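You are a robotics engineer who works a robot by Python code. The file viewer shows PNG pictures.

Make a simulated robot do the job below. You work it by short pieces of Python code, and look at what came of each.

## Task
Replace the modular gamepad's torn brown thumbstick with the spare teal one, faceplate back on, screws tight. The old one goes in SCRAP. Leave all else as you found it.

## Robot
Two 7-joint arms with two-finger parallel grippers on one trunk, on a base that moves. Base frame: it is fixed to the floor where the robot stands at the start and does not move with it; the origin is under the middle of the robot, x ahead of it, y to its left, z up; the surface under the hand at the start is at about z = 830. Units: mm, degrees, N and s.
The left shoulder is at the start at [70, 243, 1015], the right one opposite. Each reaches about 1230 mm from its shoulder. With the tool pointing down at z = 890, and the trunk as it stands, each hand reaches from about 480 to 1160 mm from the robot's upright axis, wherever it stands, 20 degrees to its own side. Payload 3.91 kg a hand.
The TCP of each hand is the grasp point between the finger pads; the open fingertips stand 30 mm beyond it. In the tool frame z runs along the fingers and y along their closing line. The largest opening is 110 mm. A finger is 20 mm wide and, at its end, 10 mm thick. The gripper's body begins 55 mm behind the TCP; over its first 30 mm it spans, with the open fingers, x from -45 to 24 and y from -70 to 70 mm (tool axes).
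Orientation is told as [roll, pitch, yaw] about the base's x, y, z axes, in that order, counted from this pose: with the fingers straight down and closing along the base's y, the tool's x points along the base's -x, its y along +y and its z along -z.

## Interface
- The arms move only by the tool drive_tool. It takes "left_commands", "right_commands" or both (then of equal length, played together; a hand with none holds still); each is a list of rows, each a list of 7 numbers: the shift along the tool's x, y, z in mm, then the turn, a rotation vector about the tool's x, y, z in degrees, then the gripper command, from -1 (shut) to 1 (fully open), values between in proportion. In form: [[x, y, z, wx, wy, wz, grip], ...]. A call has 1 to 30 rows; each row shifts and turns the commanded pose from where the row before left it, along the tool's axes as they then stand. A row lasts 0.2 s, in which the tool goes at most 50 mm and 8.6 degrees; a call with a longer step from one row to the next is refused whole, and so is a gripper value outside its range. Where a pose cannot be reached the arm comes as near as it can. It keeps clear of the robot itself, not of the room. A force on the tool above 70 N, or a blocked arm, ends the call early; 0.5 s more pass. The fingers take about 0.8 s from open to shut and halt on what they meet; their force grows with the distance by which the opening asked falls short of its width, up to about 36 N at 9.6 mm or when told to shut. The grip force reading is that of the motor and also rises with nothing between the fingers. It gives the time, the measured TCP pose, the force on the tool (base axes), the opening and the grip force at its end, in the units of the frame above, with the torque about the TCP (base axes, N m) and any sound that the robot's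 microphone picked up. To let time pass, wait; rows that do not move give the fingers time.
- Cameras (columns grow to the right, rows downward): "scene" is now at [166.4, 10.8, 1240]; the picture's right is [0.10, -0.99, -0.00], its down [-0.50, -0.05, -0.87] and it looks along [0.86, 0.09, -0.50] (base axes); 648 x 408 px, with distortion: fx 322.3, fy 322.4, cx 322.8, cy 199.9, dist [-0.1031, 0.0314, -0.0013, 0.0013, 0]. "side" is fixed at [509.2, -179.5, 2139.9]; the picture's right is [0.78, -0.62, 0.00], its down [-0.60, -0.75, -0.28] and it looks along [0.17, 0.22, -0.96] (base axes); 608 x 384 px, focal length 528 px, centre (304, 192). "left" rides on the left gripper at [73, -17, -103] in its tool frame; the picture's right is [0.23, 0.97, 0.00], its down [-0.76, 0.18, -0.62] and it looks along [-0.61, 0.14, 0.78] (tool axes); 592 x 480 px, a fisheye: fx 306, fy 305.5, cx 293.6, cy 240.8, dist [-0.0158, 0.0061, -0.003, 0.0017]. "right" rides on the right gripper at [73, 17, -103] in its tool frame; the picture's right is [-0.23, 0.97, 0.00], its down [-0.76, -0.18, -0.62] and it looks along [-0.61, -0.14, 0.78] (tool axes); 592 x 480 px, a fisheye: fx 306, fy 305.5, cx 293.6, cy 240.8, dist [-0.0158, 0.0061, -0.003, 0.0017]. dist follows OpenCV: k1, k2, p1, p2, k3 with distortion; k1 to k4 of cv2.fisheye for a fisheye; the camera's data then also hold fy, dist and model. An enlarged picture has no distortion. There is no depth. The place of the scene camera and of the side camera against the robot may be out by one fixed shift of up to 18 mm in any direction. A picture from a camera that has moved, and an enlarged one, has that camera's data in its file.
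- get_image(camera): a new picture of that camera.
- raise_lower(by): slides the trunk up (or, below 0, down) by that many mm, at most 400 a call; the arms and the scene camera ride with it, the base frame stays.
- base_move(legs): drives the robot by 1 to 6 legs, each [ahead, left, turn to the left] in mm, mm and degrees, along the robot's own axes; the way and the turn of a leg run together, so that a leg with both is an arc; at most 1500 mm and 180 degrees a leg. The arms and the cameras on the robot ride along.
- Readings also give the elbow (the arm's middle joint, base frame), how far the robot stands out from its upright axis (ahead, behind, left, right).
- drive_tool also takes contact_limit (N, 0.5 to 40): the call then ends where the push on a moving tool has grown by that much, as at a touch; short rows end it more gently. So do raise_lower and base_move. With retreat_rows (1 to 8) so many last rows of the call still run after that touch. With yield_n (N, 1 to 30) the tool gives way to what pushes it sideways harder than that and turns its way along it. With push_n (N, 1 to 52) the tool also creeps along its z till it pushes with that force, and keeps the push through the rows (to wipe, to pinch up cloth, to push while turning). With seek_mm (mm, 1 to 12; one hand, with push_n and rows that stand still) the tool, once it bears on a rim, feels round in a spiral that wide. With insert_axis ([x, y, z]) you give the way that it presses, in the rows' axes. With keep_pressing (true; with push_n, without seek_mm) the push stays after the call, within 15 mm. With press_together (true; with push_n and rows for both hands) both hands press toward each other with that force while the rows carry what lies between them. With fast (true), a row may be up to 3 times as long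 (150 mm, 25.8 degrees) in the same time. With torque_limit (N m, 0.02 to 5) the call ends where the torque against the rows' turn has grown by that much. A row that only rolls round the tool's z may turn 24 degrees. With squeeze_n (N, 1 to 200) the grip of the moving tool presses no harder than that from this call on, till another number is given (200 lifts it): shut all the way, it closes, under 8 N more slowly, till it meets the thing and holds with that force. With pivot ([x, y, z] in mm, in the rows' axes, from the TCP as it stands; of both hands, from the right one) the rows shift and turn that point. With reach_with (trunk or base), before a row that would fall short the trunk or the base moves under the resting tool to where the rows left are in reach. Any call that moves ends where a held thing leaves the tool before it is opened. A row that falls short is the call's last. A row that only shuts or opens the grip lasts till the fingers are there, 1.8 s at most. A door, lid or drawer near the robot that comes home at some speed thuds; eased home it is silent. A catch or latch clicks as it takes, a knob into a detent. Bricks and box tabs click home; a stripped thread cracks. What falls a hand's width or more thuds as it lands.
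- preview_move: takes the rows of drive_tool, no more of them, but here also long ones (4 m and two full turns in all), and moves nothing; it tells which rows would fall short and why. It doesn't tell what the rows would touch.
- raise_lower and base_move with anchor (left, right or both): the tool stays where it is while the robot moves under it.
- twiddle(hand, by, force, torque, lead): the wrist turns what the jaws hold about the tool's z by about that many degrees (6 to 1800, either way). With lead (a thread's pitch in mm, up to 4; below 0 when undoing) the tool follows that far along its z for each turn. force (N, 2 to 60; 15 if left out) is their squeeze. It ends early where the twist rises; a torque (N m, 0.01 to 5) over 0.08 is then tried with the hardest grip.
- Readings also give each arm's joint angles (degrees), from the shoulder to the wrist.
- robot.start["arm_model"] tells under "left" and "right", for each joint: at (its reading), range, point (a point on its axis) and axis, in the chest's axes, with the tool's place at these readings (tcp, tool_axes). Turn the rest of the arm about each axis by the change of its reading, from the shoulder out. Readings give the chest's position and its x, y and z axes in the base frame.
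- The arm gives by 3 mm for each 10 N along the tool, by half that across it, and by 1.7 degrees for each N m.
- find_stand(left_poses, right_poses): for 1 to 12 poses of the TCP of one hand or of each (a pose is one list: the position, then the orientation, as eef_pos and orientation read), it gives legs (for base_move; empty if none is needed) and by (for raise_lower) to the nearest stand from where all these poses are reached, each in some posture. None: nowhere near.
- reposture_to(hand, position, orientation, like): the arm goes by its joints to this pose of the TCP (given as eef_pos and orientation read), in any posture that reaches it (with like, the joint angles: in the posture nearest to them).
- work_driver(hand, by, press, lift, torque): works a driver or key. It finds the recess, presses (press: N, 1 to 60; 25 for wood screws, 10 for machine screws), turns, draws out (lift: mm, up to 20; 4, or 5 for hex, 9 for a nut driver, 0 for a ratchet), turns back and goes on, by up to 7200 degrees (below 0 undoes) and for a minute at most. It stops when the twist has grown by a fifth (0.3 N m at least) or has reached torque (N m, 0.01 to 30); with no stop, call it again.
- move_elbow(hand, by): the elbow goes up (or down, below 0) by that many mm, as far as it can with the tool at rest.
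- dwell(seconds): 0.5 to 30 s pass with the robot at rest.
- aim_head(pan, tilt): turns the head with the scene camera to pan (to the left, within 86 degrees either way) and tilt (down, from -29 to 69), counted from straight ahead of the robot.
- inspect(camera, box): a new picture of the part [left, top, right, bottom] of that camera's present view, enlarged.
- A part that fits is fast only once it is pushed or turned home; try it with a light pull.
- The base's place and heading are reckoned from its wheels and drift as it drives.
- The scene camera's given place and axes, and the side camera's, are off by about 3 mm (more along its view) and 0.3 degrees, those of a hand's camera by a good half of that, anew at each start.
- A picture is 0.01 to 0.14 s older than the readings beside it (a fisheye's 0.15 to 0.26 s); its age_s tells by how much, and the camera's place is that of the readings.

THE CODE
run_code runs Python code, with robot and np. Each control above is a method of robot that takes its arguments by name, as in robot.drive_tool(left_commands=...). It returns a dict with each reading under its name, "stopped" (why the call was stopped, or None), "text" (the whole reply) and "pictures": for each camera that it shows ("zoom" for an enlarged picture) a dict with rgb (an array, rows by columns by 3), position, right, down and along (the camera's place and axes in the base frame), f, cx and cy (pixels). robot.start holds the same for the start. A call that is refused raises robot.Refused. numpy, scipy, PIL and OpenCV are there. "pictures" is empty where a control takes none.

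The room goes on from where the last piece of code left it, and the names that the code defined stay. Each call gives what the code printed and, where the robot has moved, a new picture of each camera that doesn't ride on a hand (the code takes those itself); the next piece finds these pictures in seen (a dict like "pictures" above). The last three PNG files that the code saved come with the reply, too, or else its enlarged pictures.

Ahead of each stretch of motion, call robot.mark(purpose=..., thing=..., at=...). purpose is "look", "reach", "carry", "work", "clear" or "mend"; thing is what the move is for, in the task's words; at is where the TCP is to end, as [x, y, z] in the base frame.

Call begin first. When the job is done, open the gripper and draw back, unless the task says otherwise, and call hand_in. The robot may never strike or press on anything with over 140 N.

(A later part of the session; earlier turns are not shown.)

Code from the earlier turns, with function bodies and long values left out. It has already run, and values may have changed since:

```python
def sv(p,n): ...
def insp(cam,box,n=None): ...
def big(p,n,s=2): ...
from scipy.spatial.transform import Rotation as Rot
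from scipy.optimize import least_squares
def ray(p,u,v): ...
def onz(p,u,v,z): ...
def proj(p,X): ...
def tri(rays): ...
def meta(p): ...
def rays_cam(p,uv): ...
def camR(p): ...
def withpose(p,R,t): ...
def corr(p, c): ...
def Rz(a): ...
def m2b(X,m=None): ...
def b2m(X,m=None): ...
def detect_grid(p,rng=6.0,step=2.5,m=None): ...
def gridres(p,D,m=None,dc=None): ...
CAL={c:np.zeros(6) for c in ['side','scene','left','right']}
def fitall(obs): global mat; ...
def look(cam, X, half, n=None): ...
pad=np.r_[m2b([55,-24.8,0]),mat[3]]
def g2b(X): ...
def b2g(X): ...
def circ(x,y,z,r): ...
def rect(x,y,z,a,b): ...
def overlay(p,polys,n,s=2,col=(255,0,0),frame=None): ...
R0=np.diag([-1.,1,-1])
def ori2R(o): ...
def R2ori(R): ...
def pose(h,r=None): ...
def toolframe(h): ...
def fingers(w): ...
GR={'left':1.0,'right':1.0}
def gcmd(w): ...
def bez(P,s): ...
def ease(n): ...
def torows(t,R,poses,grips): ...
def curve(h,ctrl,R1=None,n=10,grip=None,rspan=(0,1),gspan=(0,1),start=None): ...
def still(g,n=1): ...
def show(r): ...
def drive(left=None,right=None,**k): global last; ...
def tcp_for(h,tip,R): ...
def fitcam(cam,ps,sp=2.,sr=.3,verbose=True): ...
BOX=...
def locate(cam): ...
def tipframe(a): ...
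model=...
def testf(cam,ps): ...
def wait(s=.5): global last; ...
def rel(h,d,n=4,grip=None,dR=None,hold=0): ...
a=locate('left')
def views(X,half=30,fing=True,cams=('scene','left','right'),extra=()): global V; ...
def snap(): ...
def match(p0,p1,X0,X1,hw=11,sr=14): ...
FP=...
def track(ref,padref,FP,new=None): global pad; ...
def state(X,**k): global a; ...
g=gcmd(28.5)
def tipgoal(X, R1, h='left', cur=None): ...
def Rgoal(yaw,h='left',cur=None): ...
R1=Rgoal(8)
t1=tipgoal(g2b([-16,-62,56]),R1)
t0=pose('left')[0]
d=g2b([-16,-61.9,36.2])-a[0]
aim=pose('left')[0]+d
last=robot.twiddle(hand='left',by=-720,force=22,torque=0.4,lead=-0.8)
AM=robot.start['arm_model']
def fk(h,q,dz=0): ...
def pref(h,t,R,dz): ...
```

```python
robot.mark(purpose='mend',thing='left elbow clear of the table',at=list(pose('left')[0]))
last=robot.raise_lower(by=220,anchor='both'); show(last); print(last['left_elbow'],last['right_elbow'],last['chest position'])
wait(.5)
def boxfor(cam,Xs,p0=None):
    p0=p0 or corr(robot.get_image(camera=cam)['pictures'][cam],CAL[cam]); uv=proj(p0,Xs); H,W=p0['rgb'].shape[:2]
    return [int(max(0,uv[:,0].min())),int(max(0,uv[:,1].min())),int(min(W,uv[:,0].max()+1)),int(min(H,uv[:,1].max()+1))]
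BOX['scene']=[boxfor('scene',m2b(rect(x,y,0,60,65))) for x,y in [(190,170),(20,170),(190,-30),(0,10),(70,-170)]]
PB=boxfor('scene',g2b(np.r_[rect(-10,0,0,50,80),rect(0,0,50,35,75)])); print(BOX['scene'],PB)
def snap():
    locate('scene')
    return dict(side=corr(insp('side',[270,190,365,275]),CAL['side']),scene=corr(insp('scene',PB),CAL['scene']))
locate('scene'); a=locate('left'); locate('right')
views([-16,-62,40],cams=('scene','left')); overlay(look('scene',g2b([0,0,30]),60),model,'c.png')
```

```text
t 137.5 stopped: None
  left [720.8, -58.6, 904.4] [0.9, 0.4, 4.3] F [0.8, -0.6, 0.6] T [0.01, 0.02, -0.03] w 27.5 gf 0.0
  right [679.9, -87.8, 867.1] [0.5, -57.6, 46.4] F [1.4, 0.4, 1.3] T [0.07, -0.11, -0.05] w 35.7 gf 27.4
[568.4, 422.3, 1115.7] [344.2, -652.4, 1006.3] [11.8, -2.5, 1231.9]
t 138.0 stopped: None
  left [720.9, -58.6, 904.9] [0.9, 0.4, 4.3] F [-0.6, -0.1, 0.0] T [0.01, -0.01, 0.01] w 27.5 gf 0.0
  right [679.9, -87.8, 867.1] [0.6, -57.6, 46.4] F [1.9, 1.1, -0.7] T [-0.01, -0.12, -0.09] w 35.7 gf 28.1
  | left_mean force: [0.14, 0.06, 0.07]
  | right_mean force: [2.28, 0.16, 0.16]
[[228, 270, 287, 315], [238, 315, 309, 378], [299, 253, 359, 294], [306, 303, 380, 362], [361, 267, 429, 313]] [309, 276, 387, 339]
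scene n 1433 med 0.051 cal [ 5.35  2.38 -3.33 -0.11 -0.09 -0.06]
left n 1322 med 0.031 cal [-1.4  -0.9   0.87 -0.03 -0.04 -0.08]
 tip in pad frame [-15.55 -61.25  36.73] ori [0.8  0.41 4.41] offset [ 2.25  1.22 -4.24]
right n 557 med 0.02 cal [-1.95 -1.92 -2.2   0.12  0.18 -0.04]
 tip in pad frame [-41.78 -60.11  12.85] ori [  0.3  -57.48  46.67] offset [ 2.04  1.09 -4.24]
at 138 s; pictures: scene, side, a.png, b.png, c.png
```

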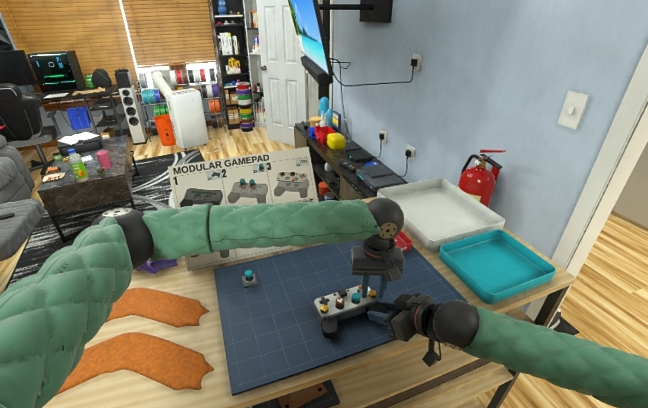

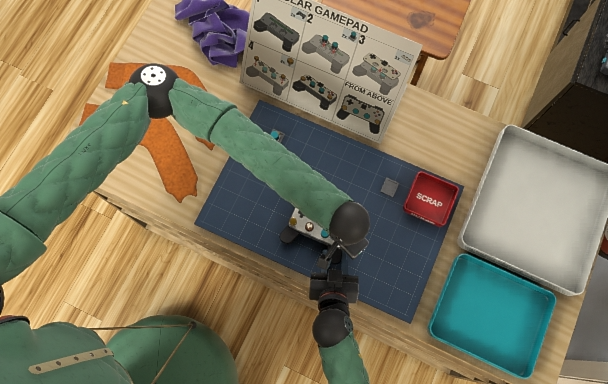

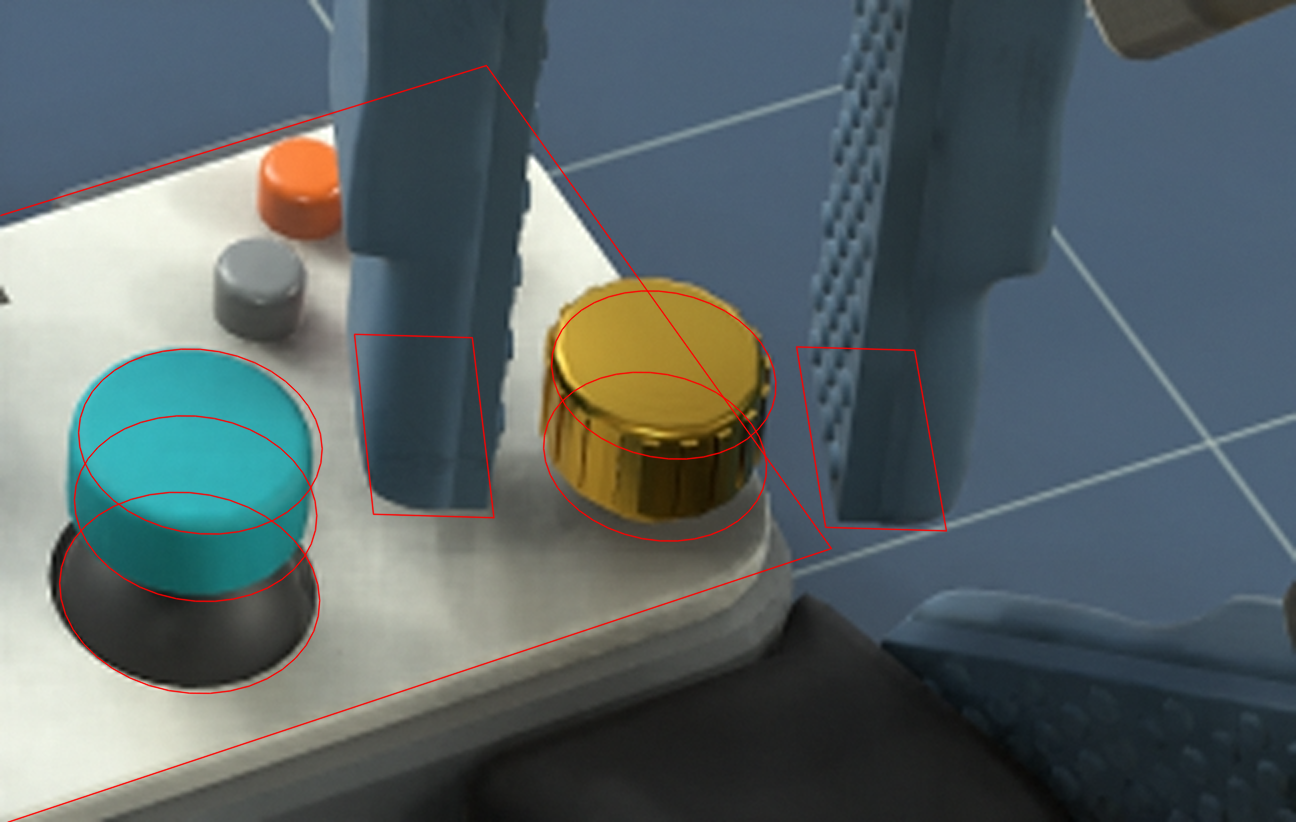

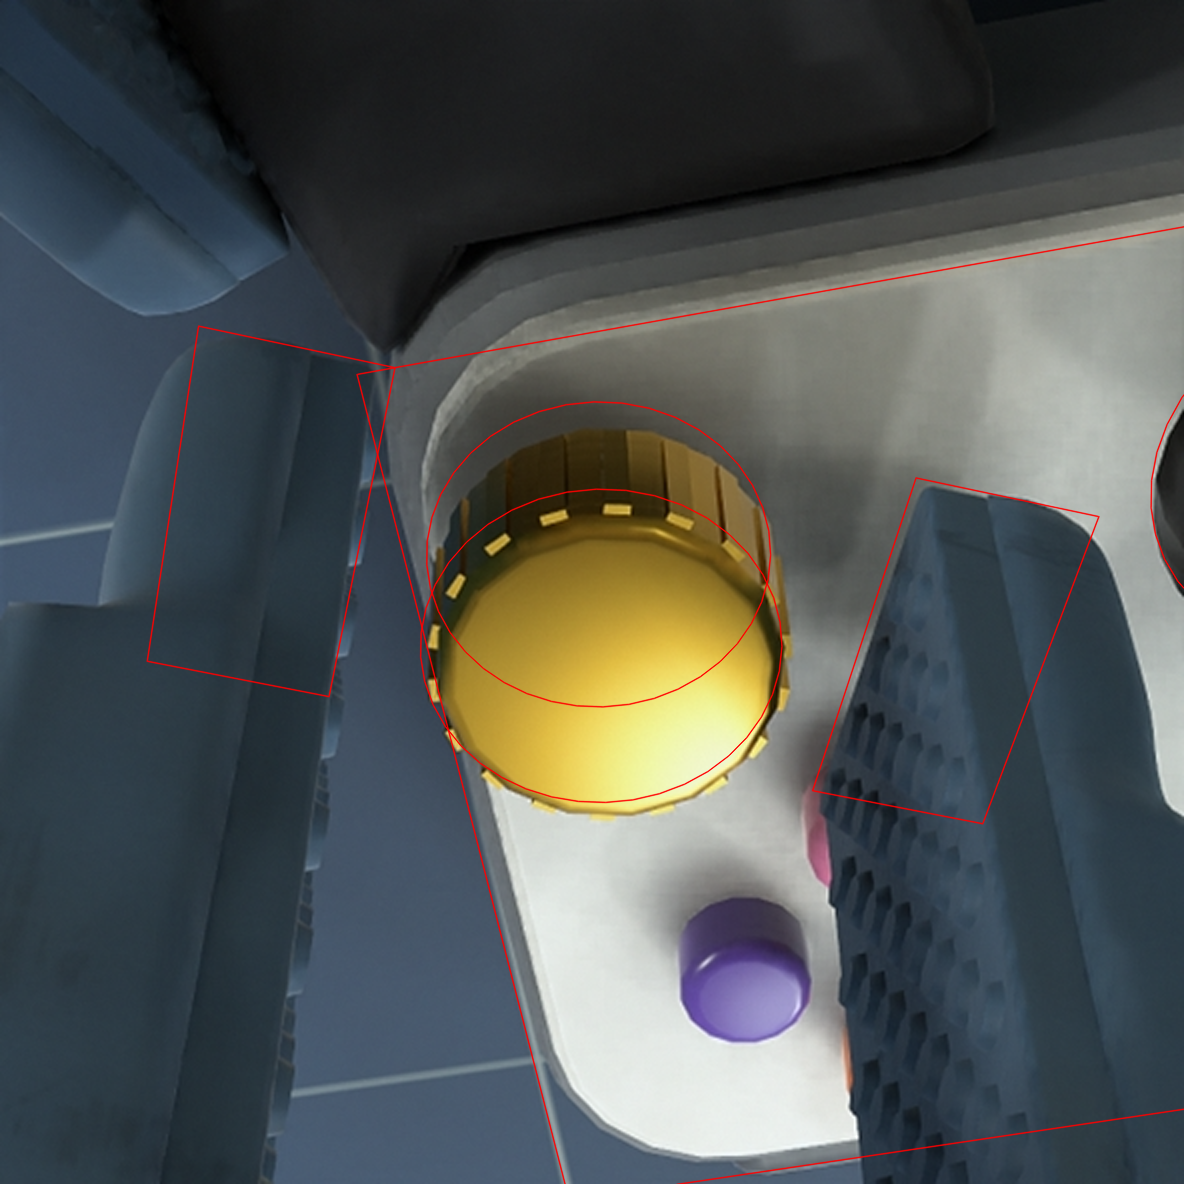

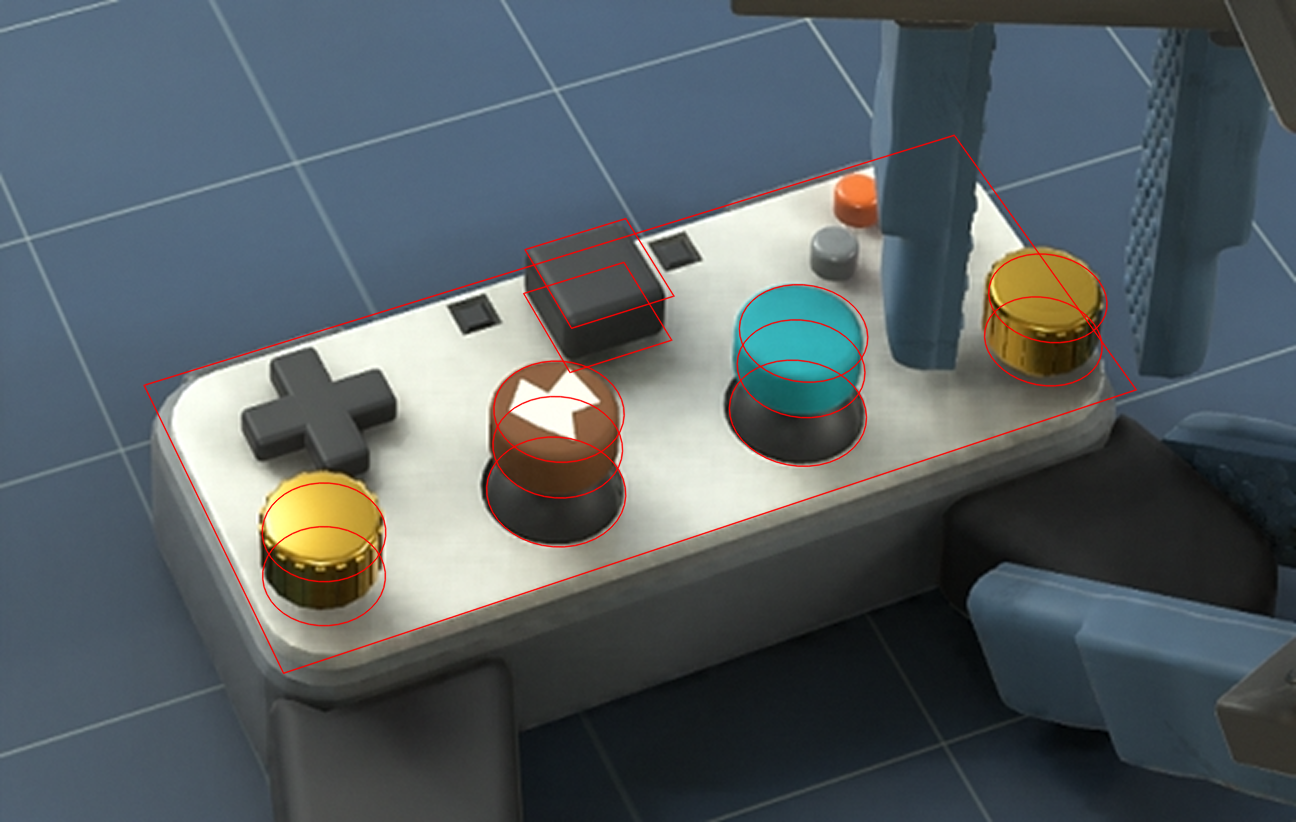

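```python
pad=np.r_[g2b([0.2,0.45,0]),pad[3]-0.05]; ref1=dict(scene=snap()['scene']); pad1=pad.copy()
def state(X,**k):
    global a
    track(ref1,pad1,FP); locate('right'); a=locate('left'); views(X,**k)
robot.mark(purpose='work',thing='right screw',at=list(pose('left')[0]))
last=robot.twiddle(hand='left',by=-1000,force=20,torque=0.4,lead=-0.8); show(last)
print(last['left_elbow'],last['left_joint angles'])
state([-16,-62,40])
```

```text
scene n 1433 med 0.051 cal [ 5.34  2.38 -3.33 -0.11 -0.09 -0.06]
t 172.6 stopped: the arm was blocked (forearm on something outside); the commanded pose is now the measured one
  left [720.1, -57.9, 909.5] [0.7, 0.0, 67.3] F [-2.9, -2.2, 0.5] T [-0.09, 0.09, -0.02] w 16.7 gf 22.1
  right [679.8, -86.8, 866.7] [0.5, -57.5, 46.9] F [0.6, 1.5, -0.1] T [0.02, 0.03, 0.2] w 35.7 gf 28.1
  | the left forearm leant on something, up to 42 N
  | stops so far: 1
  | fingers rolled: -745.0
  | strokes: 5
[495.8, 352.8, 918.5] [50.9, 15.0, -54.9, 100.9, 53.6, -115.1, 133.1]
scene n 963 med 0.062 cal [ 5.36  2.59 -3.38 -0.09 -0.08 -0.05]
pad [707.61   4.68 833.93  28.36] moved [-1.73  1.17  0.    1.57] n [13] res 0.2
right n 585 med 0.021 cal [-1.5  -3.09 -2.14  0.05  0.17 -0.15]
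 tip in pad frame [-42.42 -60.41  13.72] ori [  0.03 -57.36  47.3 ] offset [ 2.08 -0.49 -2.93]
left n 1493 med 0.022 cal [-1.35 -2.02 -1.09 -0.17 -0.26  0.24]
 tip in pad frame [-16.15 -61.38  41.22] ori [ 0.45 -0.03 67.22] offset [ 2.79  0.74 -4.35]
at 173 s; pictures: scene, side, a.png, b.png, c.png
```

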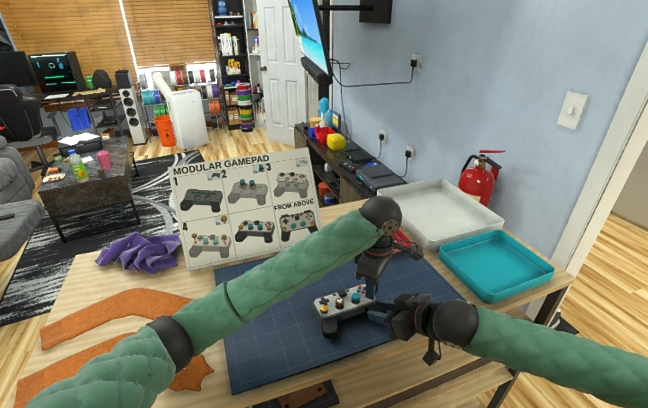

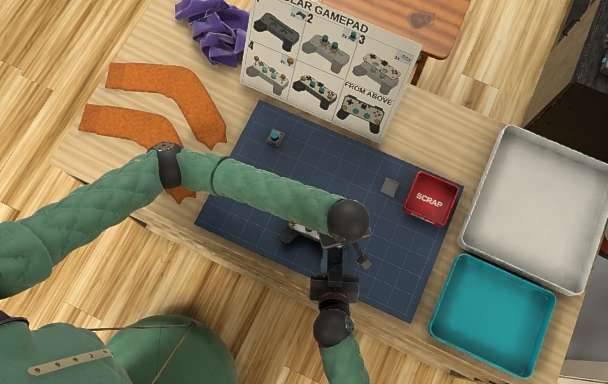

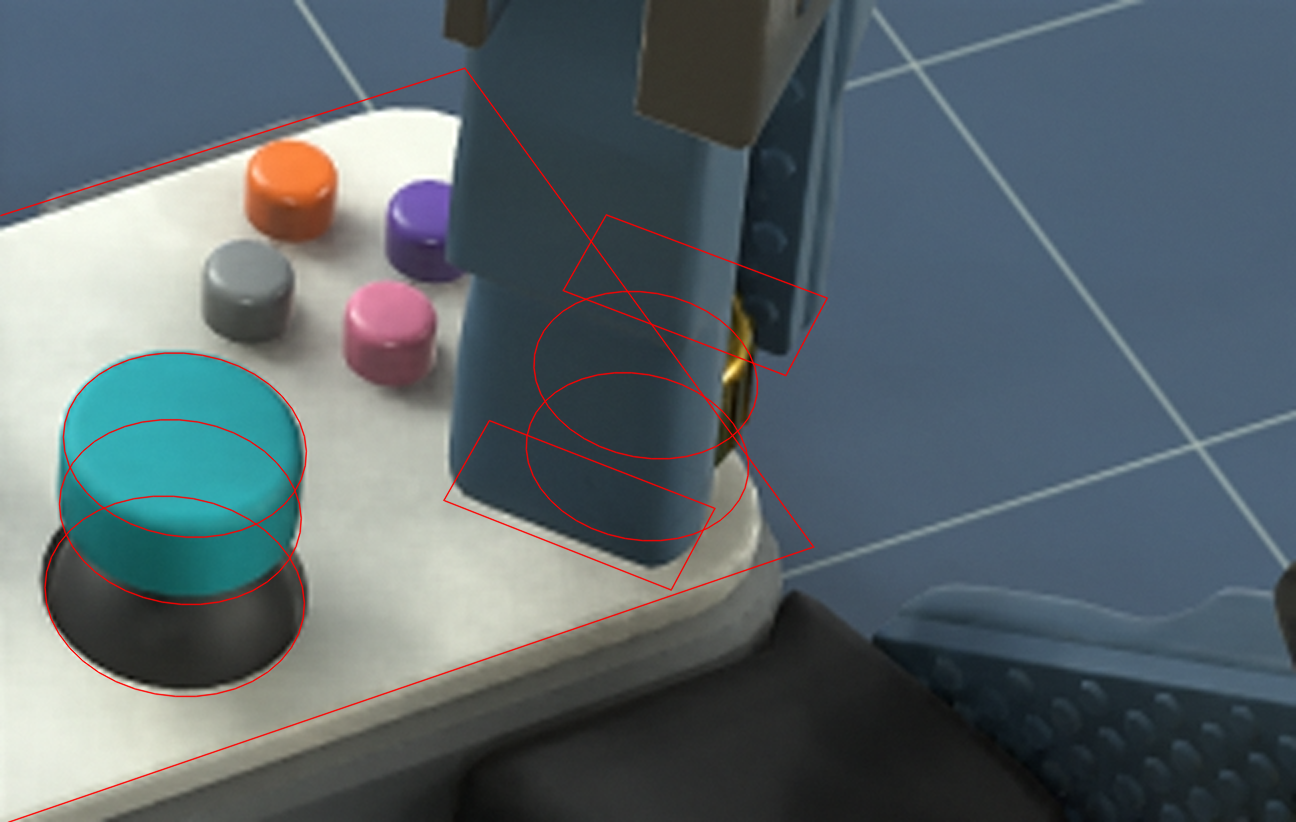

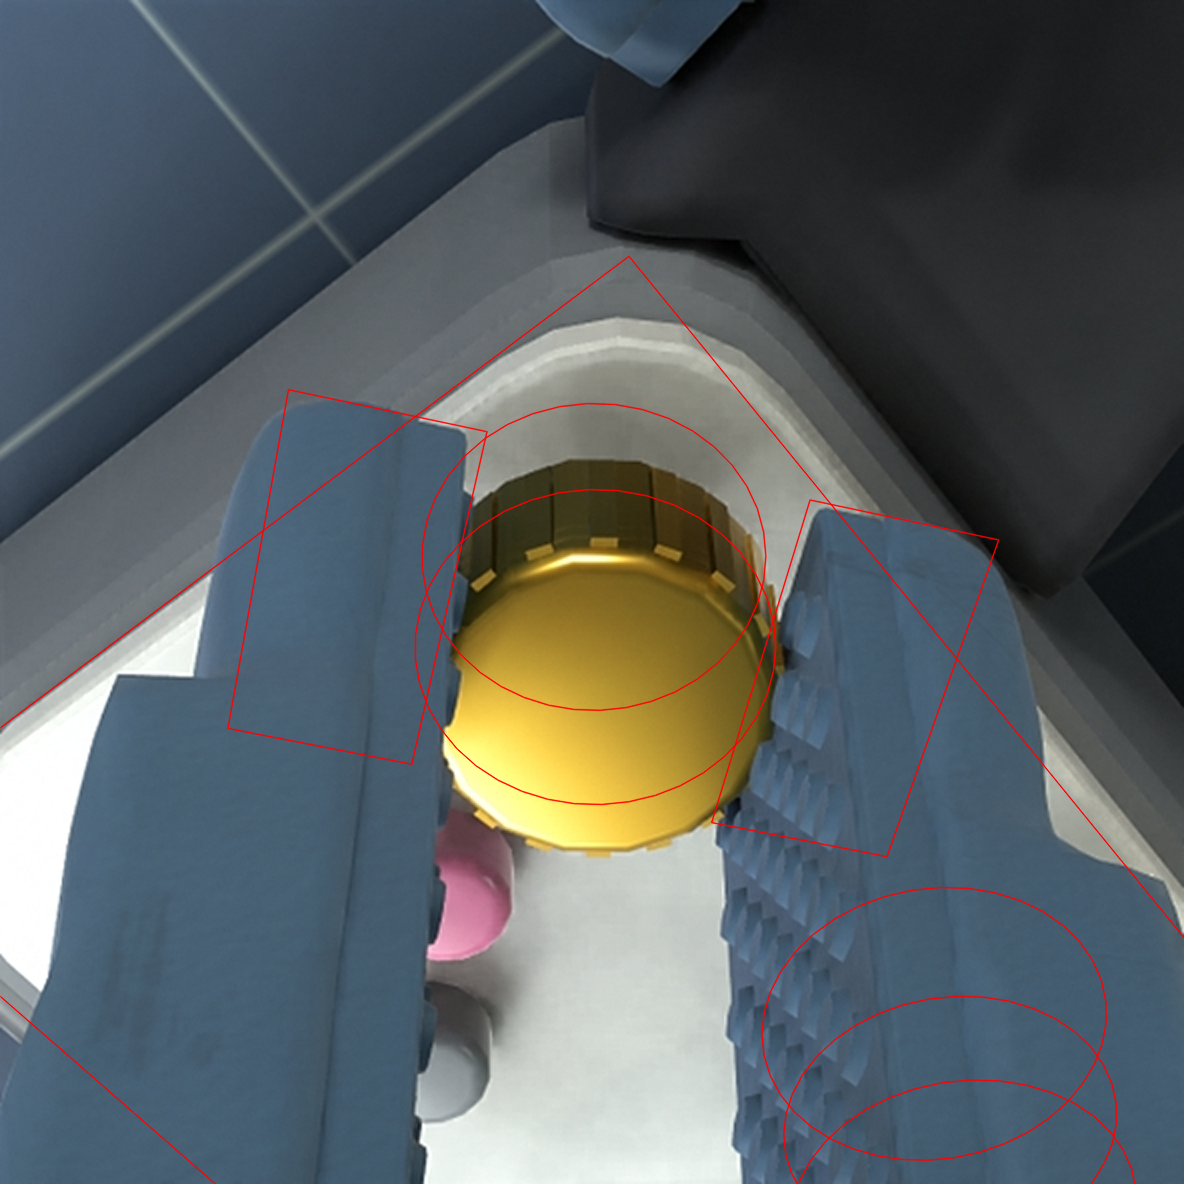

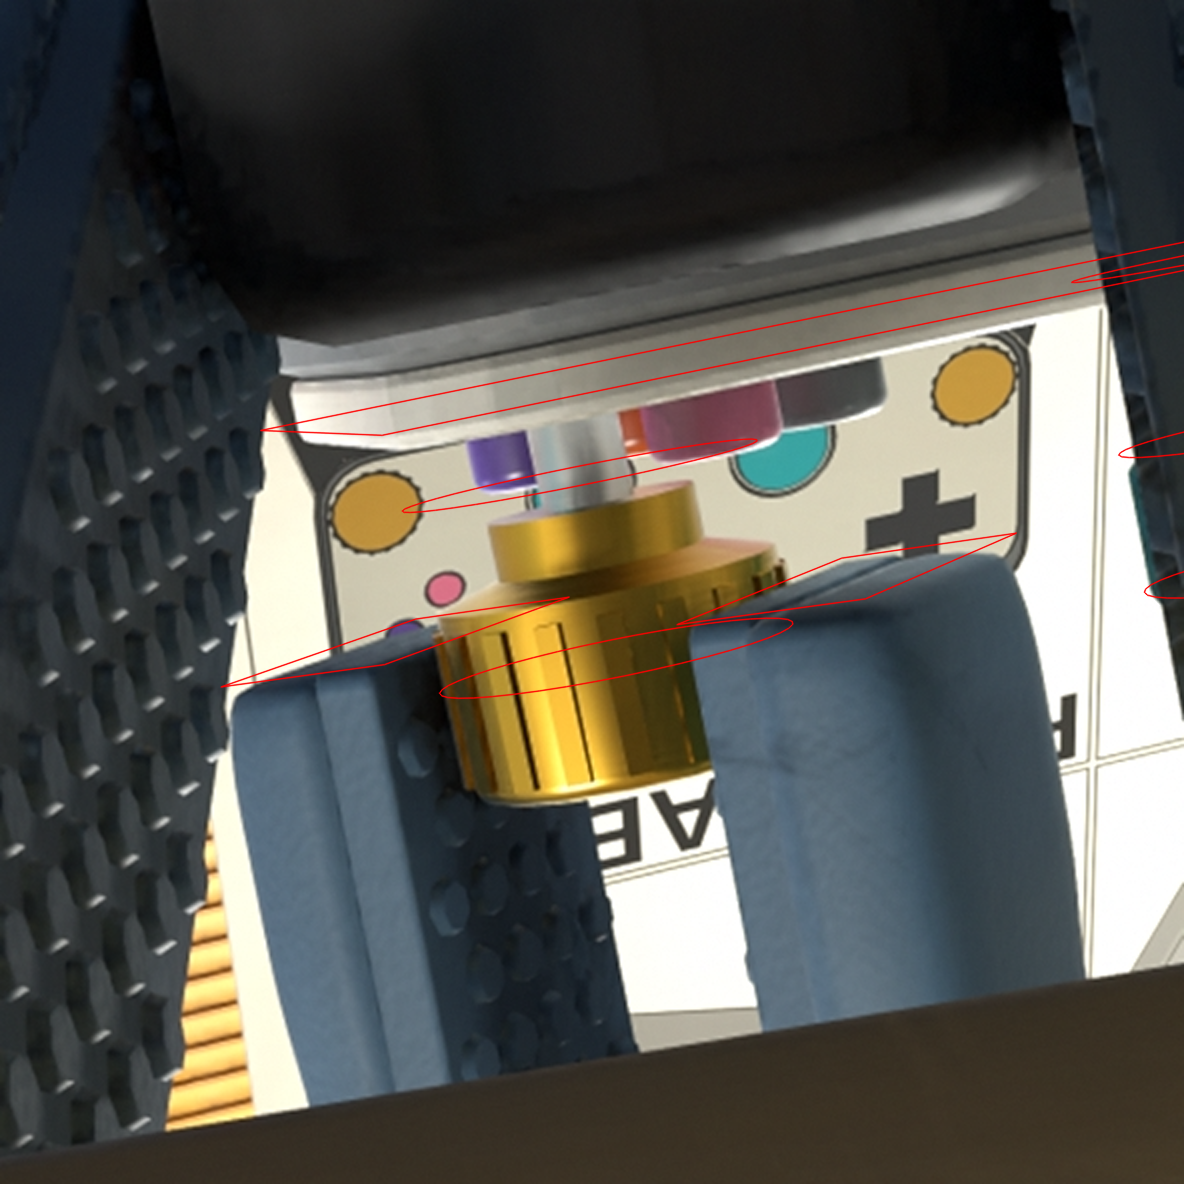

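```python
robot.mark(purpose='mend',thing='left elbow off the table',at=list(pose('left')[0]))
last=robot.move_elbow(hand='left',by=260); show(last); print(last['left_elbow'],last['left_joint angles'])
wait(.5)
state([-16,-62,40])
```

```text
t 174.9 stopped: None
  left [720.2, -58.0, 909.1] [0.7, -0.1, 67.3] F [0.2, 0.1, -0.4] T [-0.01, 0.01, 0.0] w 16.7 gf 22.1
  right [679.8, -86.6, 866.8] [0.4, -57.4, 46.7] F [0.0, 0.1, -1.4] T [-0.05, 0.07, 0.0] w 35.7 gf 28.1
  | the left forearm leant on something, up to 24 N
  | stops so far: 1
[580.0, 420.9, 1182.5] [85.1, 23.0, -97.5, 101.1, 83.6, -81.9, 146.1]
t 175.5 stopped: None
  left [720.9, -57.9, 908.1] [0.7, -0.2, 67.3] F [-0.6, -0.1, -0.9] T [0.02, -0.01, 0.01] w 16.7 gf 22.1
  right [679.7, -86.5, 866.9] [0.4, -57.4, 46.9] F [-0.7, -0.2, -1.1] T [-0.02, 0.02, 0.02] w 35.7 gf 28.2
  | left_mean force: [-0.04, 0.17, -0.08]
  | right_mean force: [-0.08, -0.39, -1.37]
  | stops so far: 1
scene n 1487 med 0.053 cal [ 5.49  2.34 -3.37 -0.11 -0.09 -0.06]
pad [708.01   4.82 833.93  28.23] moved [-1.32  1.32  0.    1.44] n [13] res 0.1
right n 631 med 0.02 cal [-2.65 -3.67 -2.04  0.01  0.22  0.07]
 tip in pad frame [-42.55 -60.3   13.63] ori [ -0.02 -57.31  47.1 ] offset [ 2.24 -0.53 -3.18]
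left n 1479 med 0.022 cal [-2.78 -1.03 -0.28 -0.11 -0.01  0.06]
 tip in pad frame [-15.89 -61.5   40.94] ori [ 0.49 -0.06 67.28] offset [ 2.51  0.78 -3.22]
at 175 s; pictures: scene, side, a.png, b.png, c.png
```

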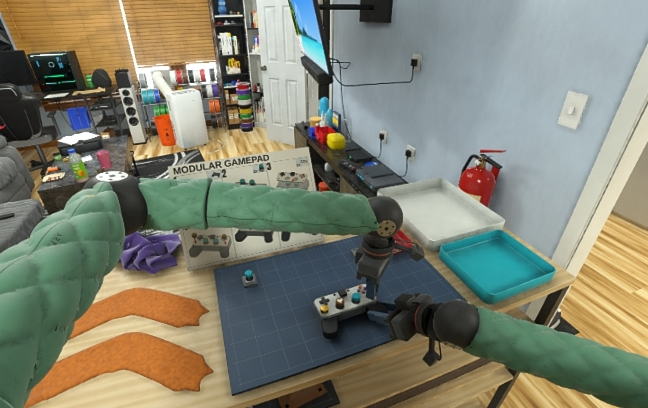

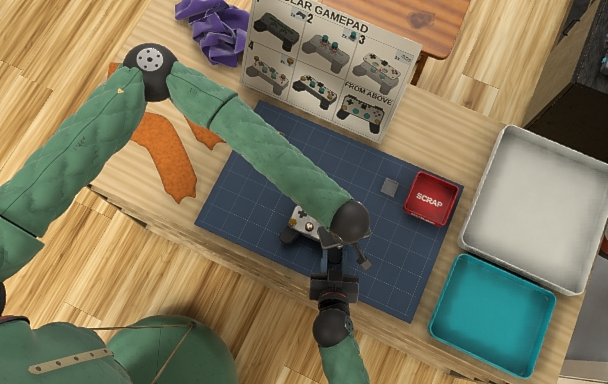

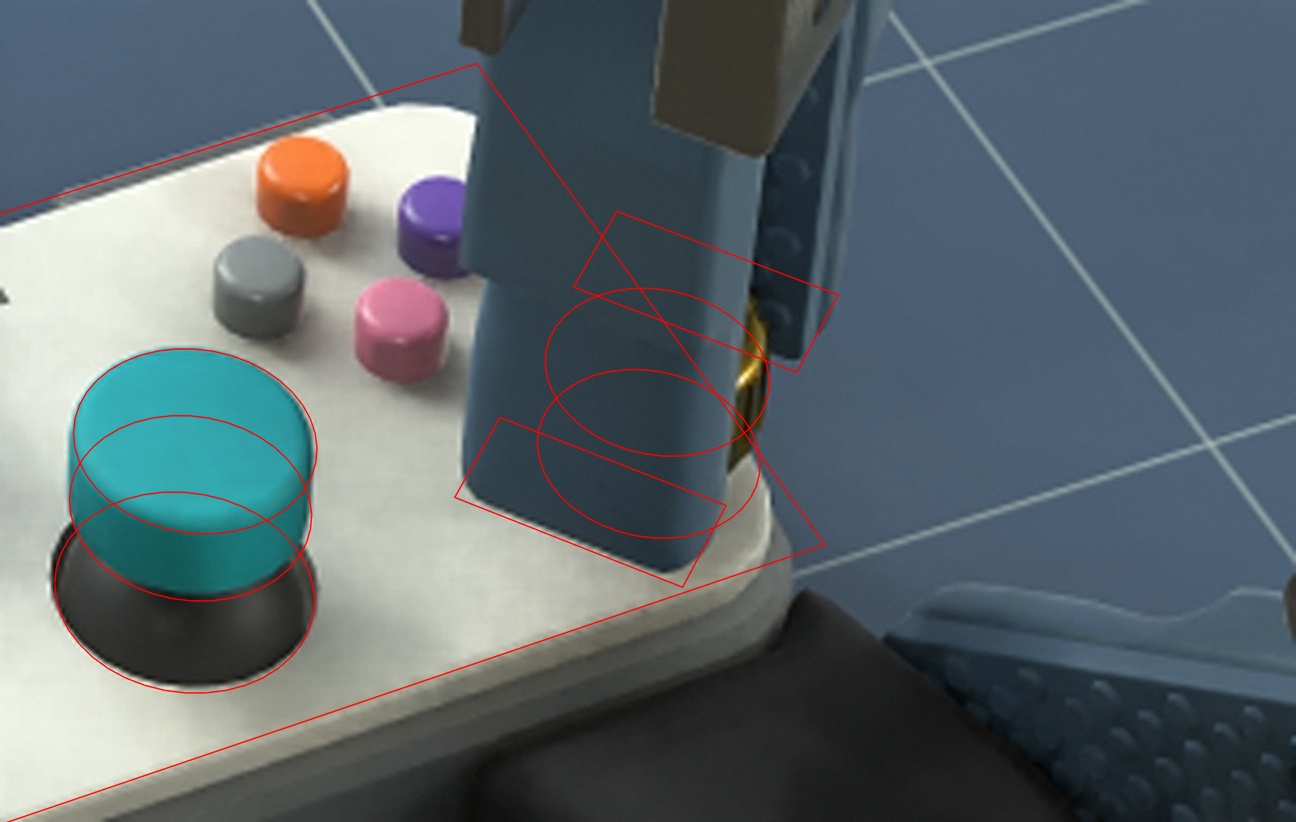

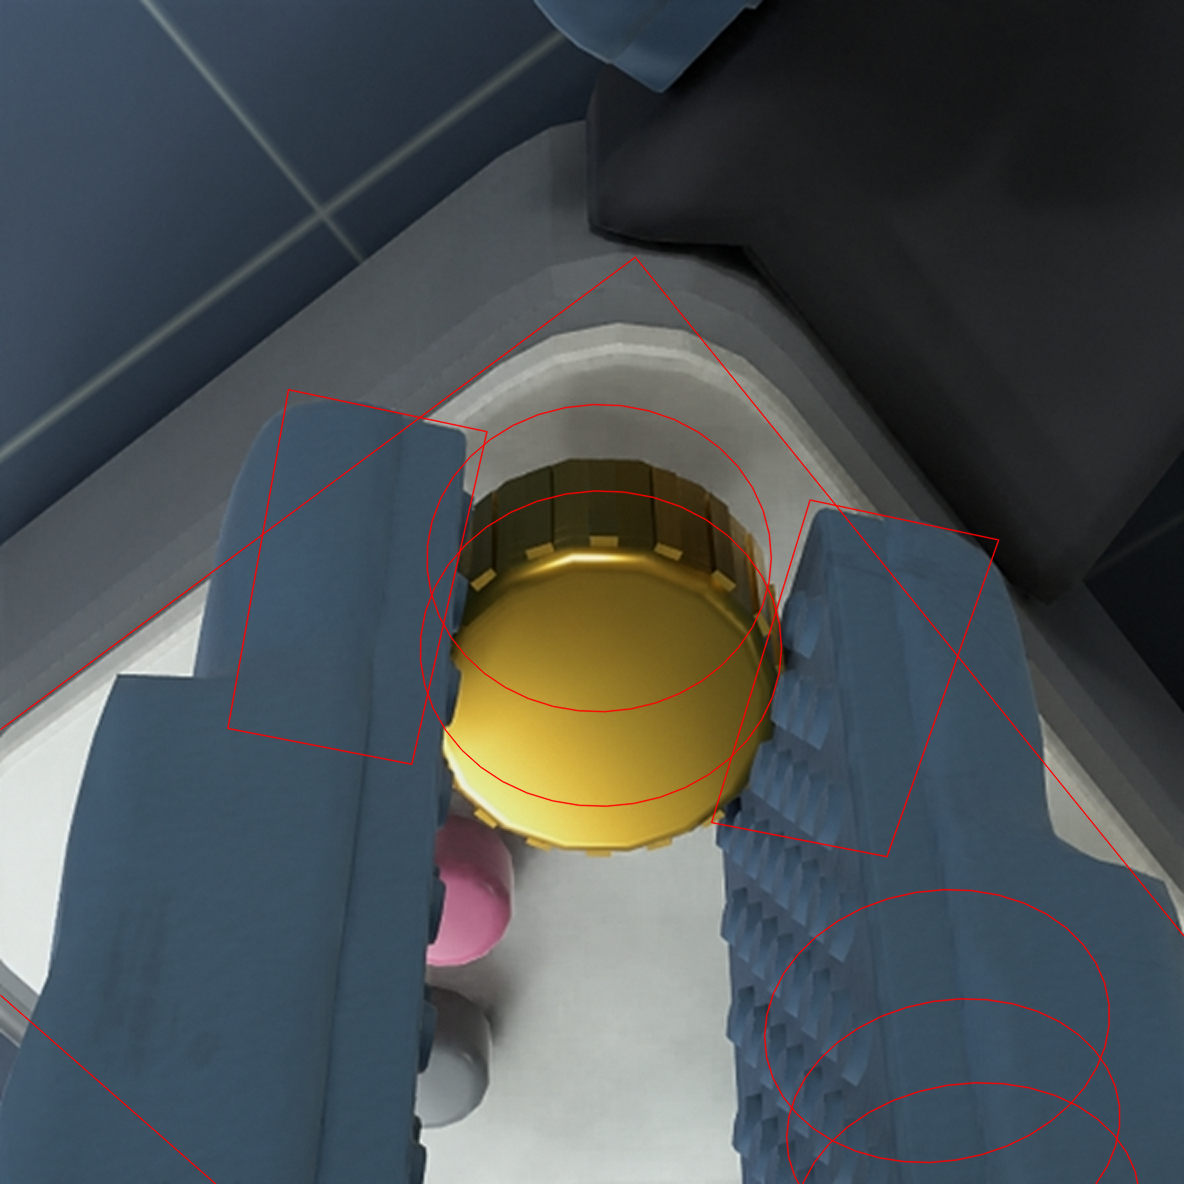

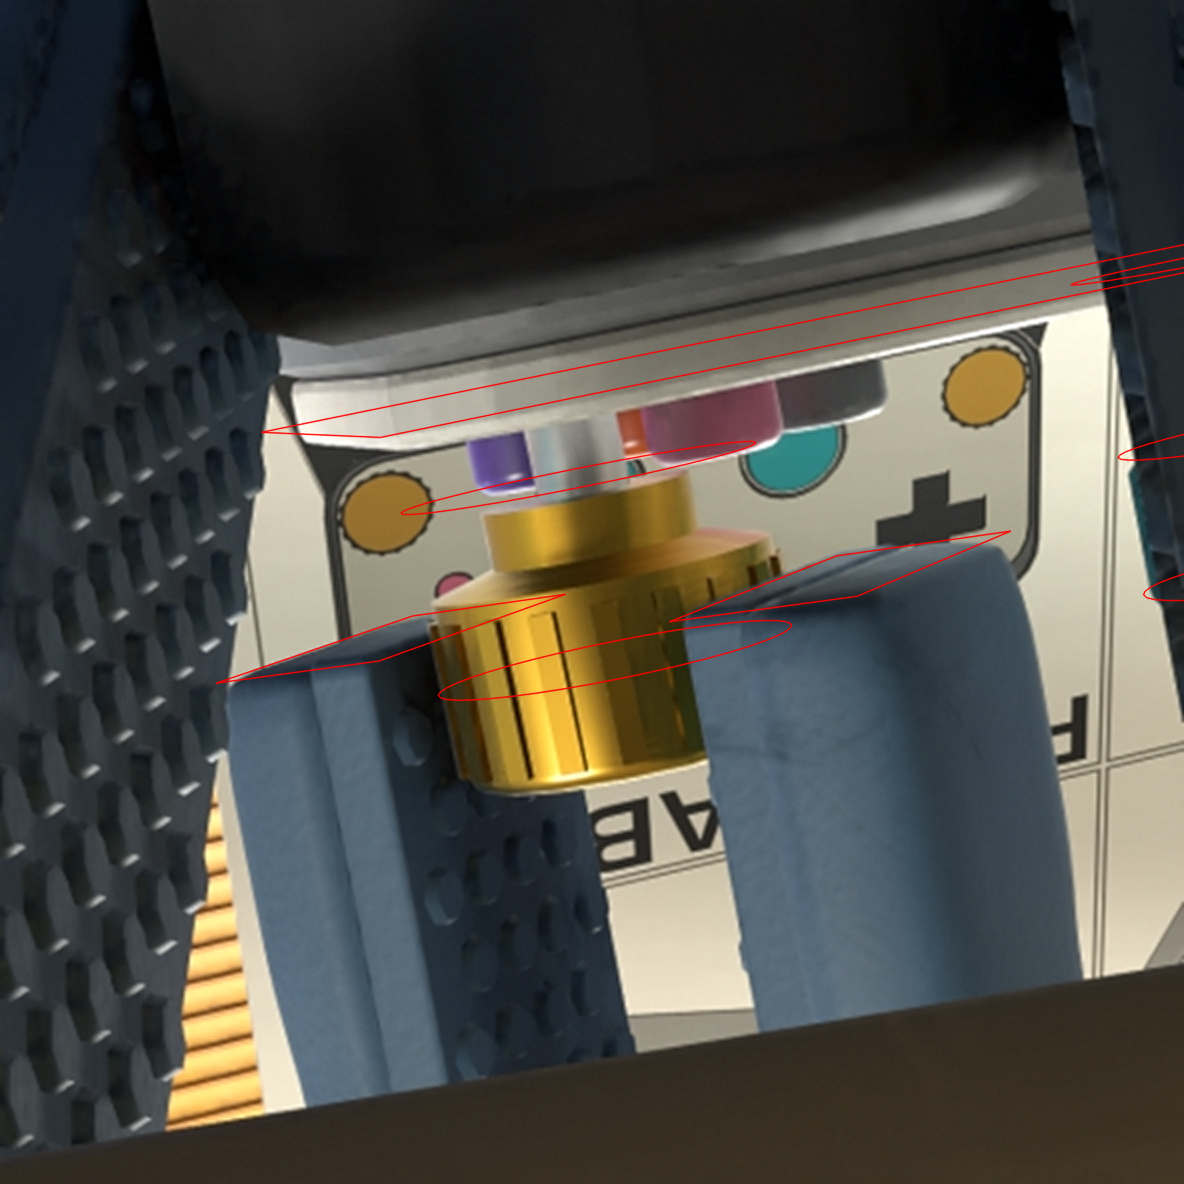

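```python
GR['left']=-1
robot.mark(purpose='carry',thing='right screw, loose in its faceplate hole',at=list(pose('left')[0]+[0,0,-1.6]))
g=gcmd(28.5)
drive(left=rel('left',[0,0,-1.6],2)+still(g,1),right=rel('right',[0,0,-1.2],2)+still(-1,1),squeeze_n=30)
print(last['left_grip_width'])
if last['left_grip_width']<26: wait(.5)
a=(a[0]+[0,0,-1.6],a[1])
R1=Rgoal(pad[3]); t1=tipgoal(g2b([19,0,54]),R1); t0=pose('left')[0]
robot.mark(purpose='reach',thing='faceplate',at=list(t1))
drive(left=curve('left',[t0+[0,0,35],t0+[0,0,40],t1+[0,0,25],t1],R1,n=11,rspan=(.08,1))+still(g,2))
print(last['left_elbow'])
state([10,0,40],half=45)
S0=corr(robot.start['pictures']['side'],CAL['side']); C0=corr(robot.start['pictures']['scene'],np.array([5.36,3,-3.33,-.07,-.08,-.05]))
for nm,u,v in [('guide BR',(380,144),(325,180)),('guide TR',(422,45),(308,75)),('scrap FL',(402,206),(391,184)),('scrap BL',(417,170),(371,168)),('scrap BR',(461,186),(402,163)),('scrap FR',(444,226),(424,177))]:
    X,e=tri([ray(S0,*u),ray(C0,*v)]); print(nm,b2m(X),e)
```

```text
t 176.3 stopped: None
  left [719.5, -56.3, 907.4] [0.8, -0.1, 67.3] F [0.1, -0.8, 0.1] T [0.03, -0.01, 0.01] w 28.5 gf 0.1
  right [679.0, -86.5, 867.7] [0.7, -57.6, 46.5] F [0.4, -0.2, -1.0] T [0.1, 0.02, -0.01] w 35.7 gf 27.3
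  | left joints allow a turn about the tool's z of: [310.0, -40.0]
  | right joints allow a turn about the tool's z of: [210.0, -300.0]
  | stops so far: 1
28.5
t 179.0 stopped: None
  left [721.8, 13.9, 921.9] [0.5, -0.1, 28.5] F [0.6, 0.4, 0.1] T [-0.01, 0.02, -0.01] w 28.5 gf 0.0
  right [679.0, -86.6, 867.8] [0.7, -57.5, 46.5] F [-1.0, 0.3, -0.6] T [0.03, 0.08, 0.14] w 35.7 gf 28.0
  | left_mean force: [-0.33, 0.07, -0.38]
  | right_mean force: [-0.37, 0.26, -0.85]
  | left joints allow a turn about the tool's z of: [270.0, -70.0]
  | stops so far: 1
[553.0, 486.4, 1197.5]
scene n 1419 med 0.05 cal [ 5.47  2.29 -3.37 -0.12 -0.09 -0.05]
pad [707.7    4.74 833.93  28.06] moved [-1.64  1.24  0.    1.27] n [12] res 0.1
right n 499 med 0.021 cal [-1.36 -2.59 -1.99  0.07  0.23  0.05]
 tip in pad frame [-42.05 -60.53  12.89] ori [  0.28 -57.39  46.82] offset [ 2.92 -0.46 -4.86]
left n 2049 med 0.031 cal [-0.58  0.13  0.92  0.1  -0.02  0.08]
 tip in pad frame [19.44  1.42 54.02] ori [ 0.24  0.06 28.49] offset [ 2.46  0.98 -3.95]
guide BR [335.3  -75.85  -8.12] [0.47 0.47]
guide TR [482.48 -78.16 257.96] [1.31 1.31]
scrap FL [ 186.13 -192.95   30.92] [4.12 4.12]
scrap BL [ 290.59 -192.33   30.67] [3.53 3.53]
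scrap BR [ 302.66 -307.22   22.45] [0.12 0.12]
scrap FR [ 186.11 -301.75   30.27] [1.74 1.74]
at 179 s; pictures: scene, side, a.png, b.png, c.png
```

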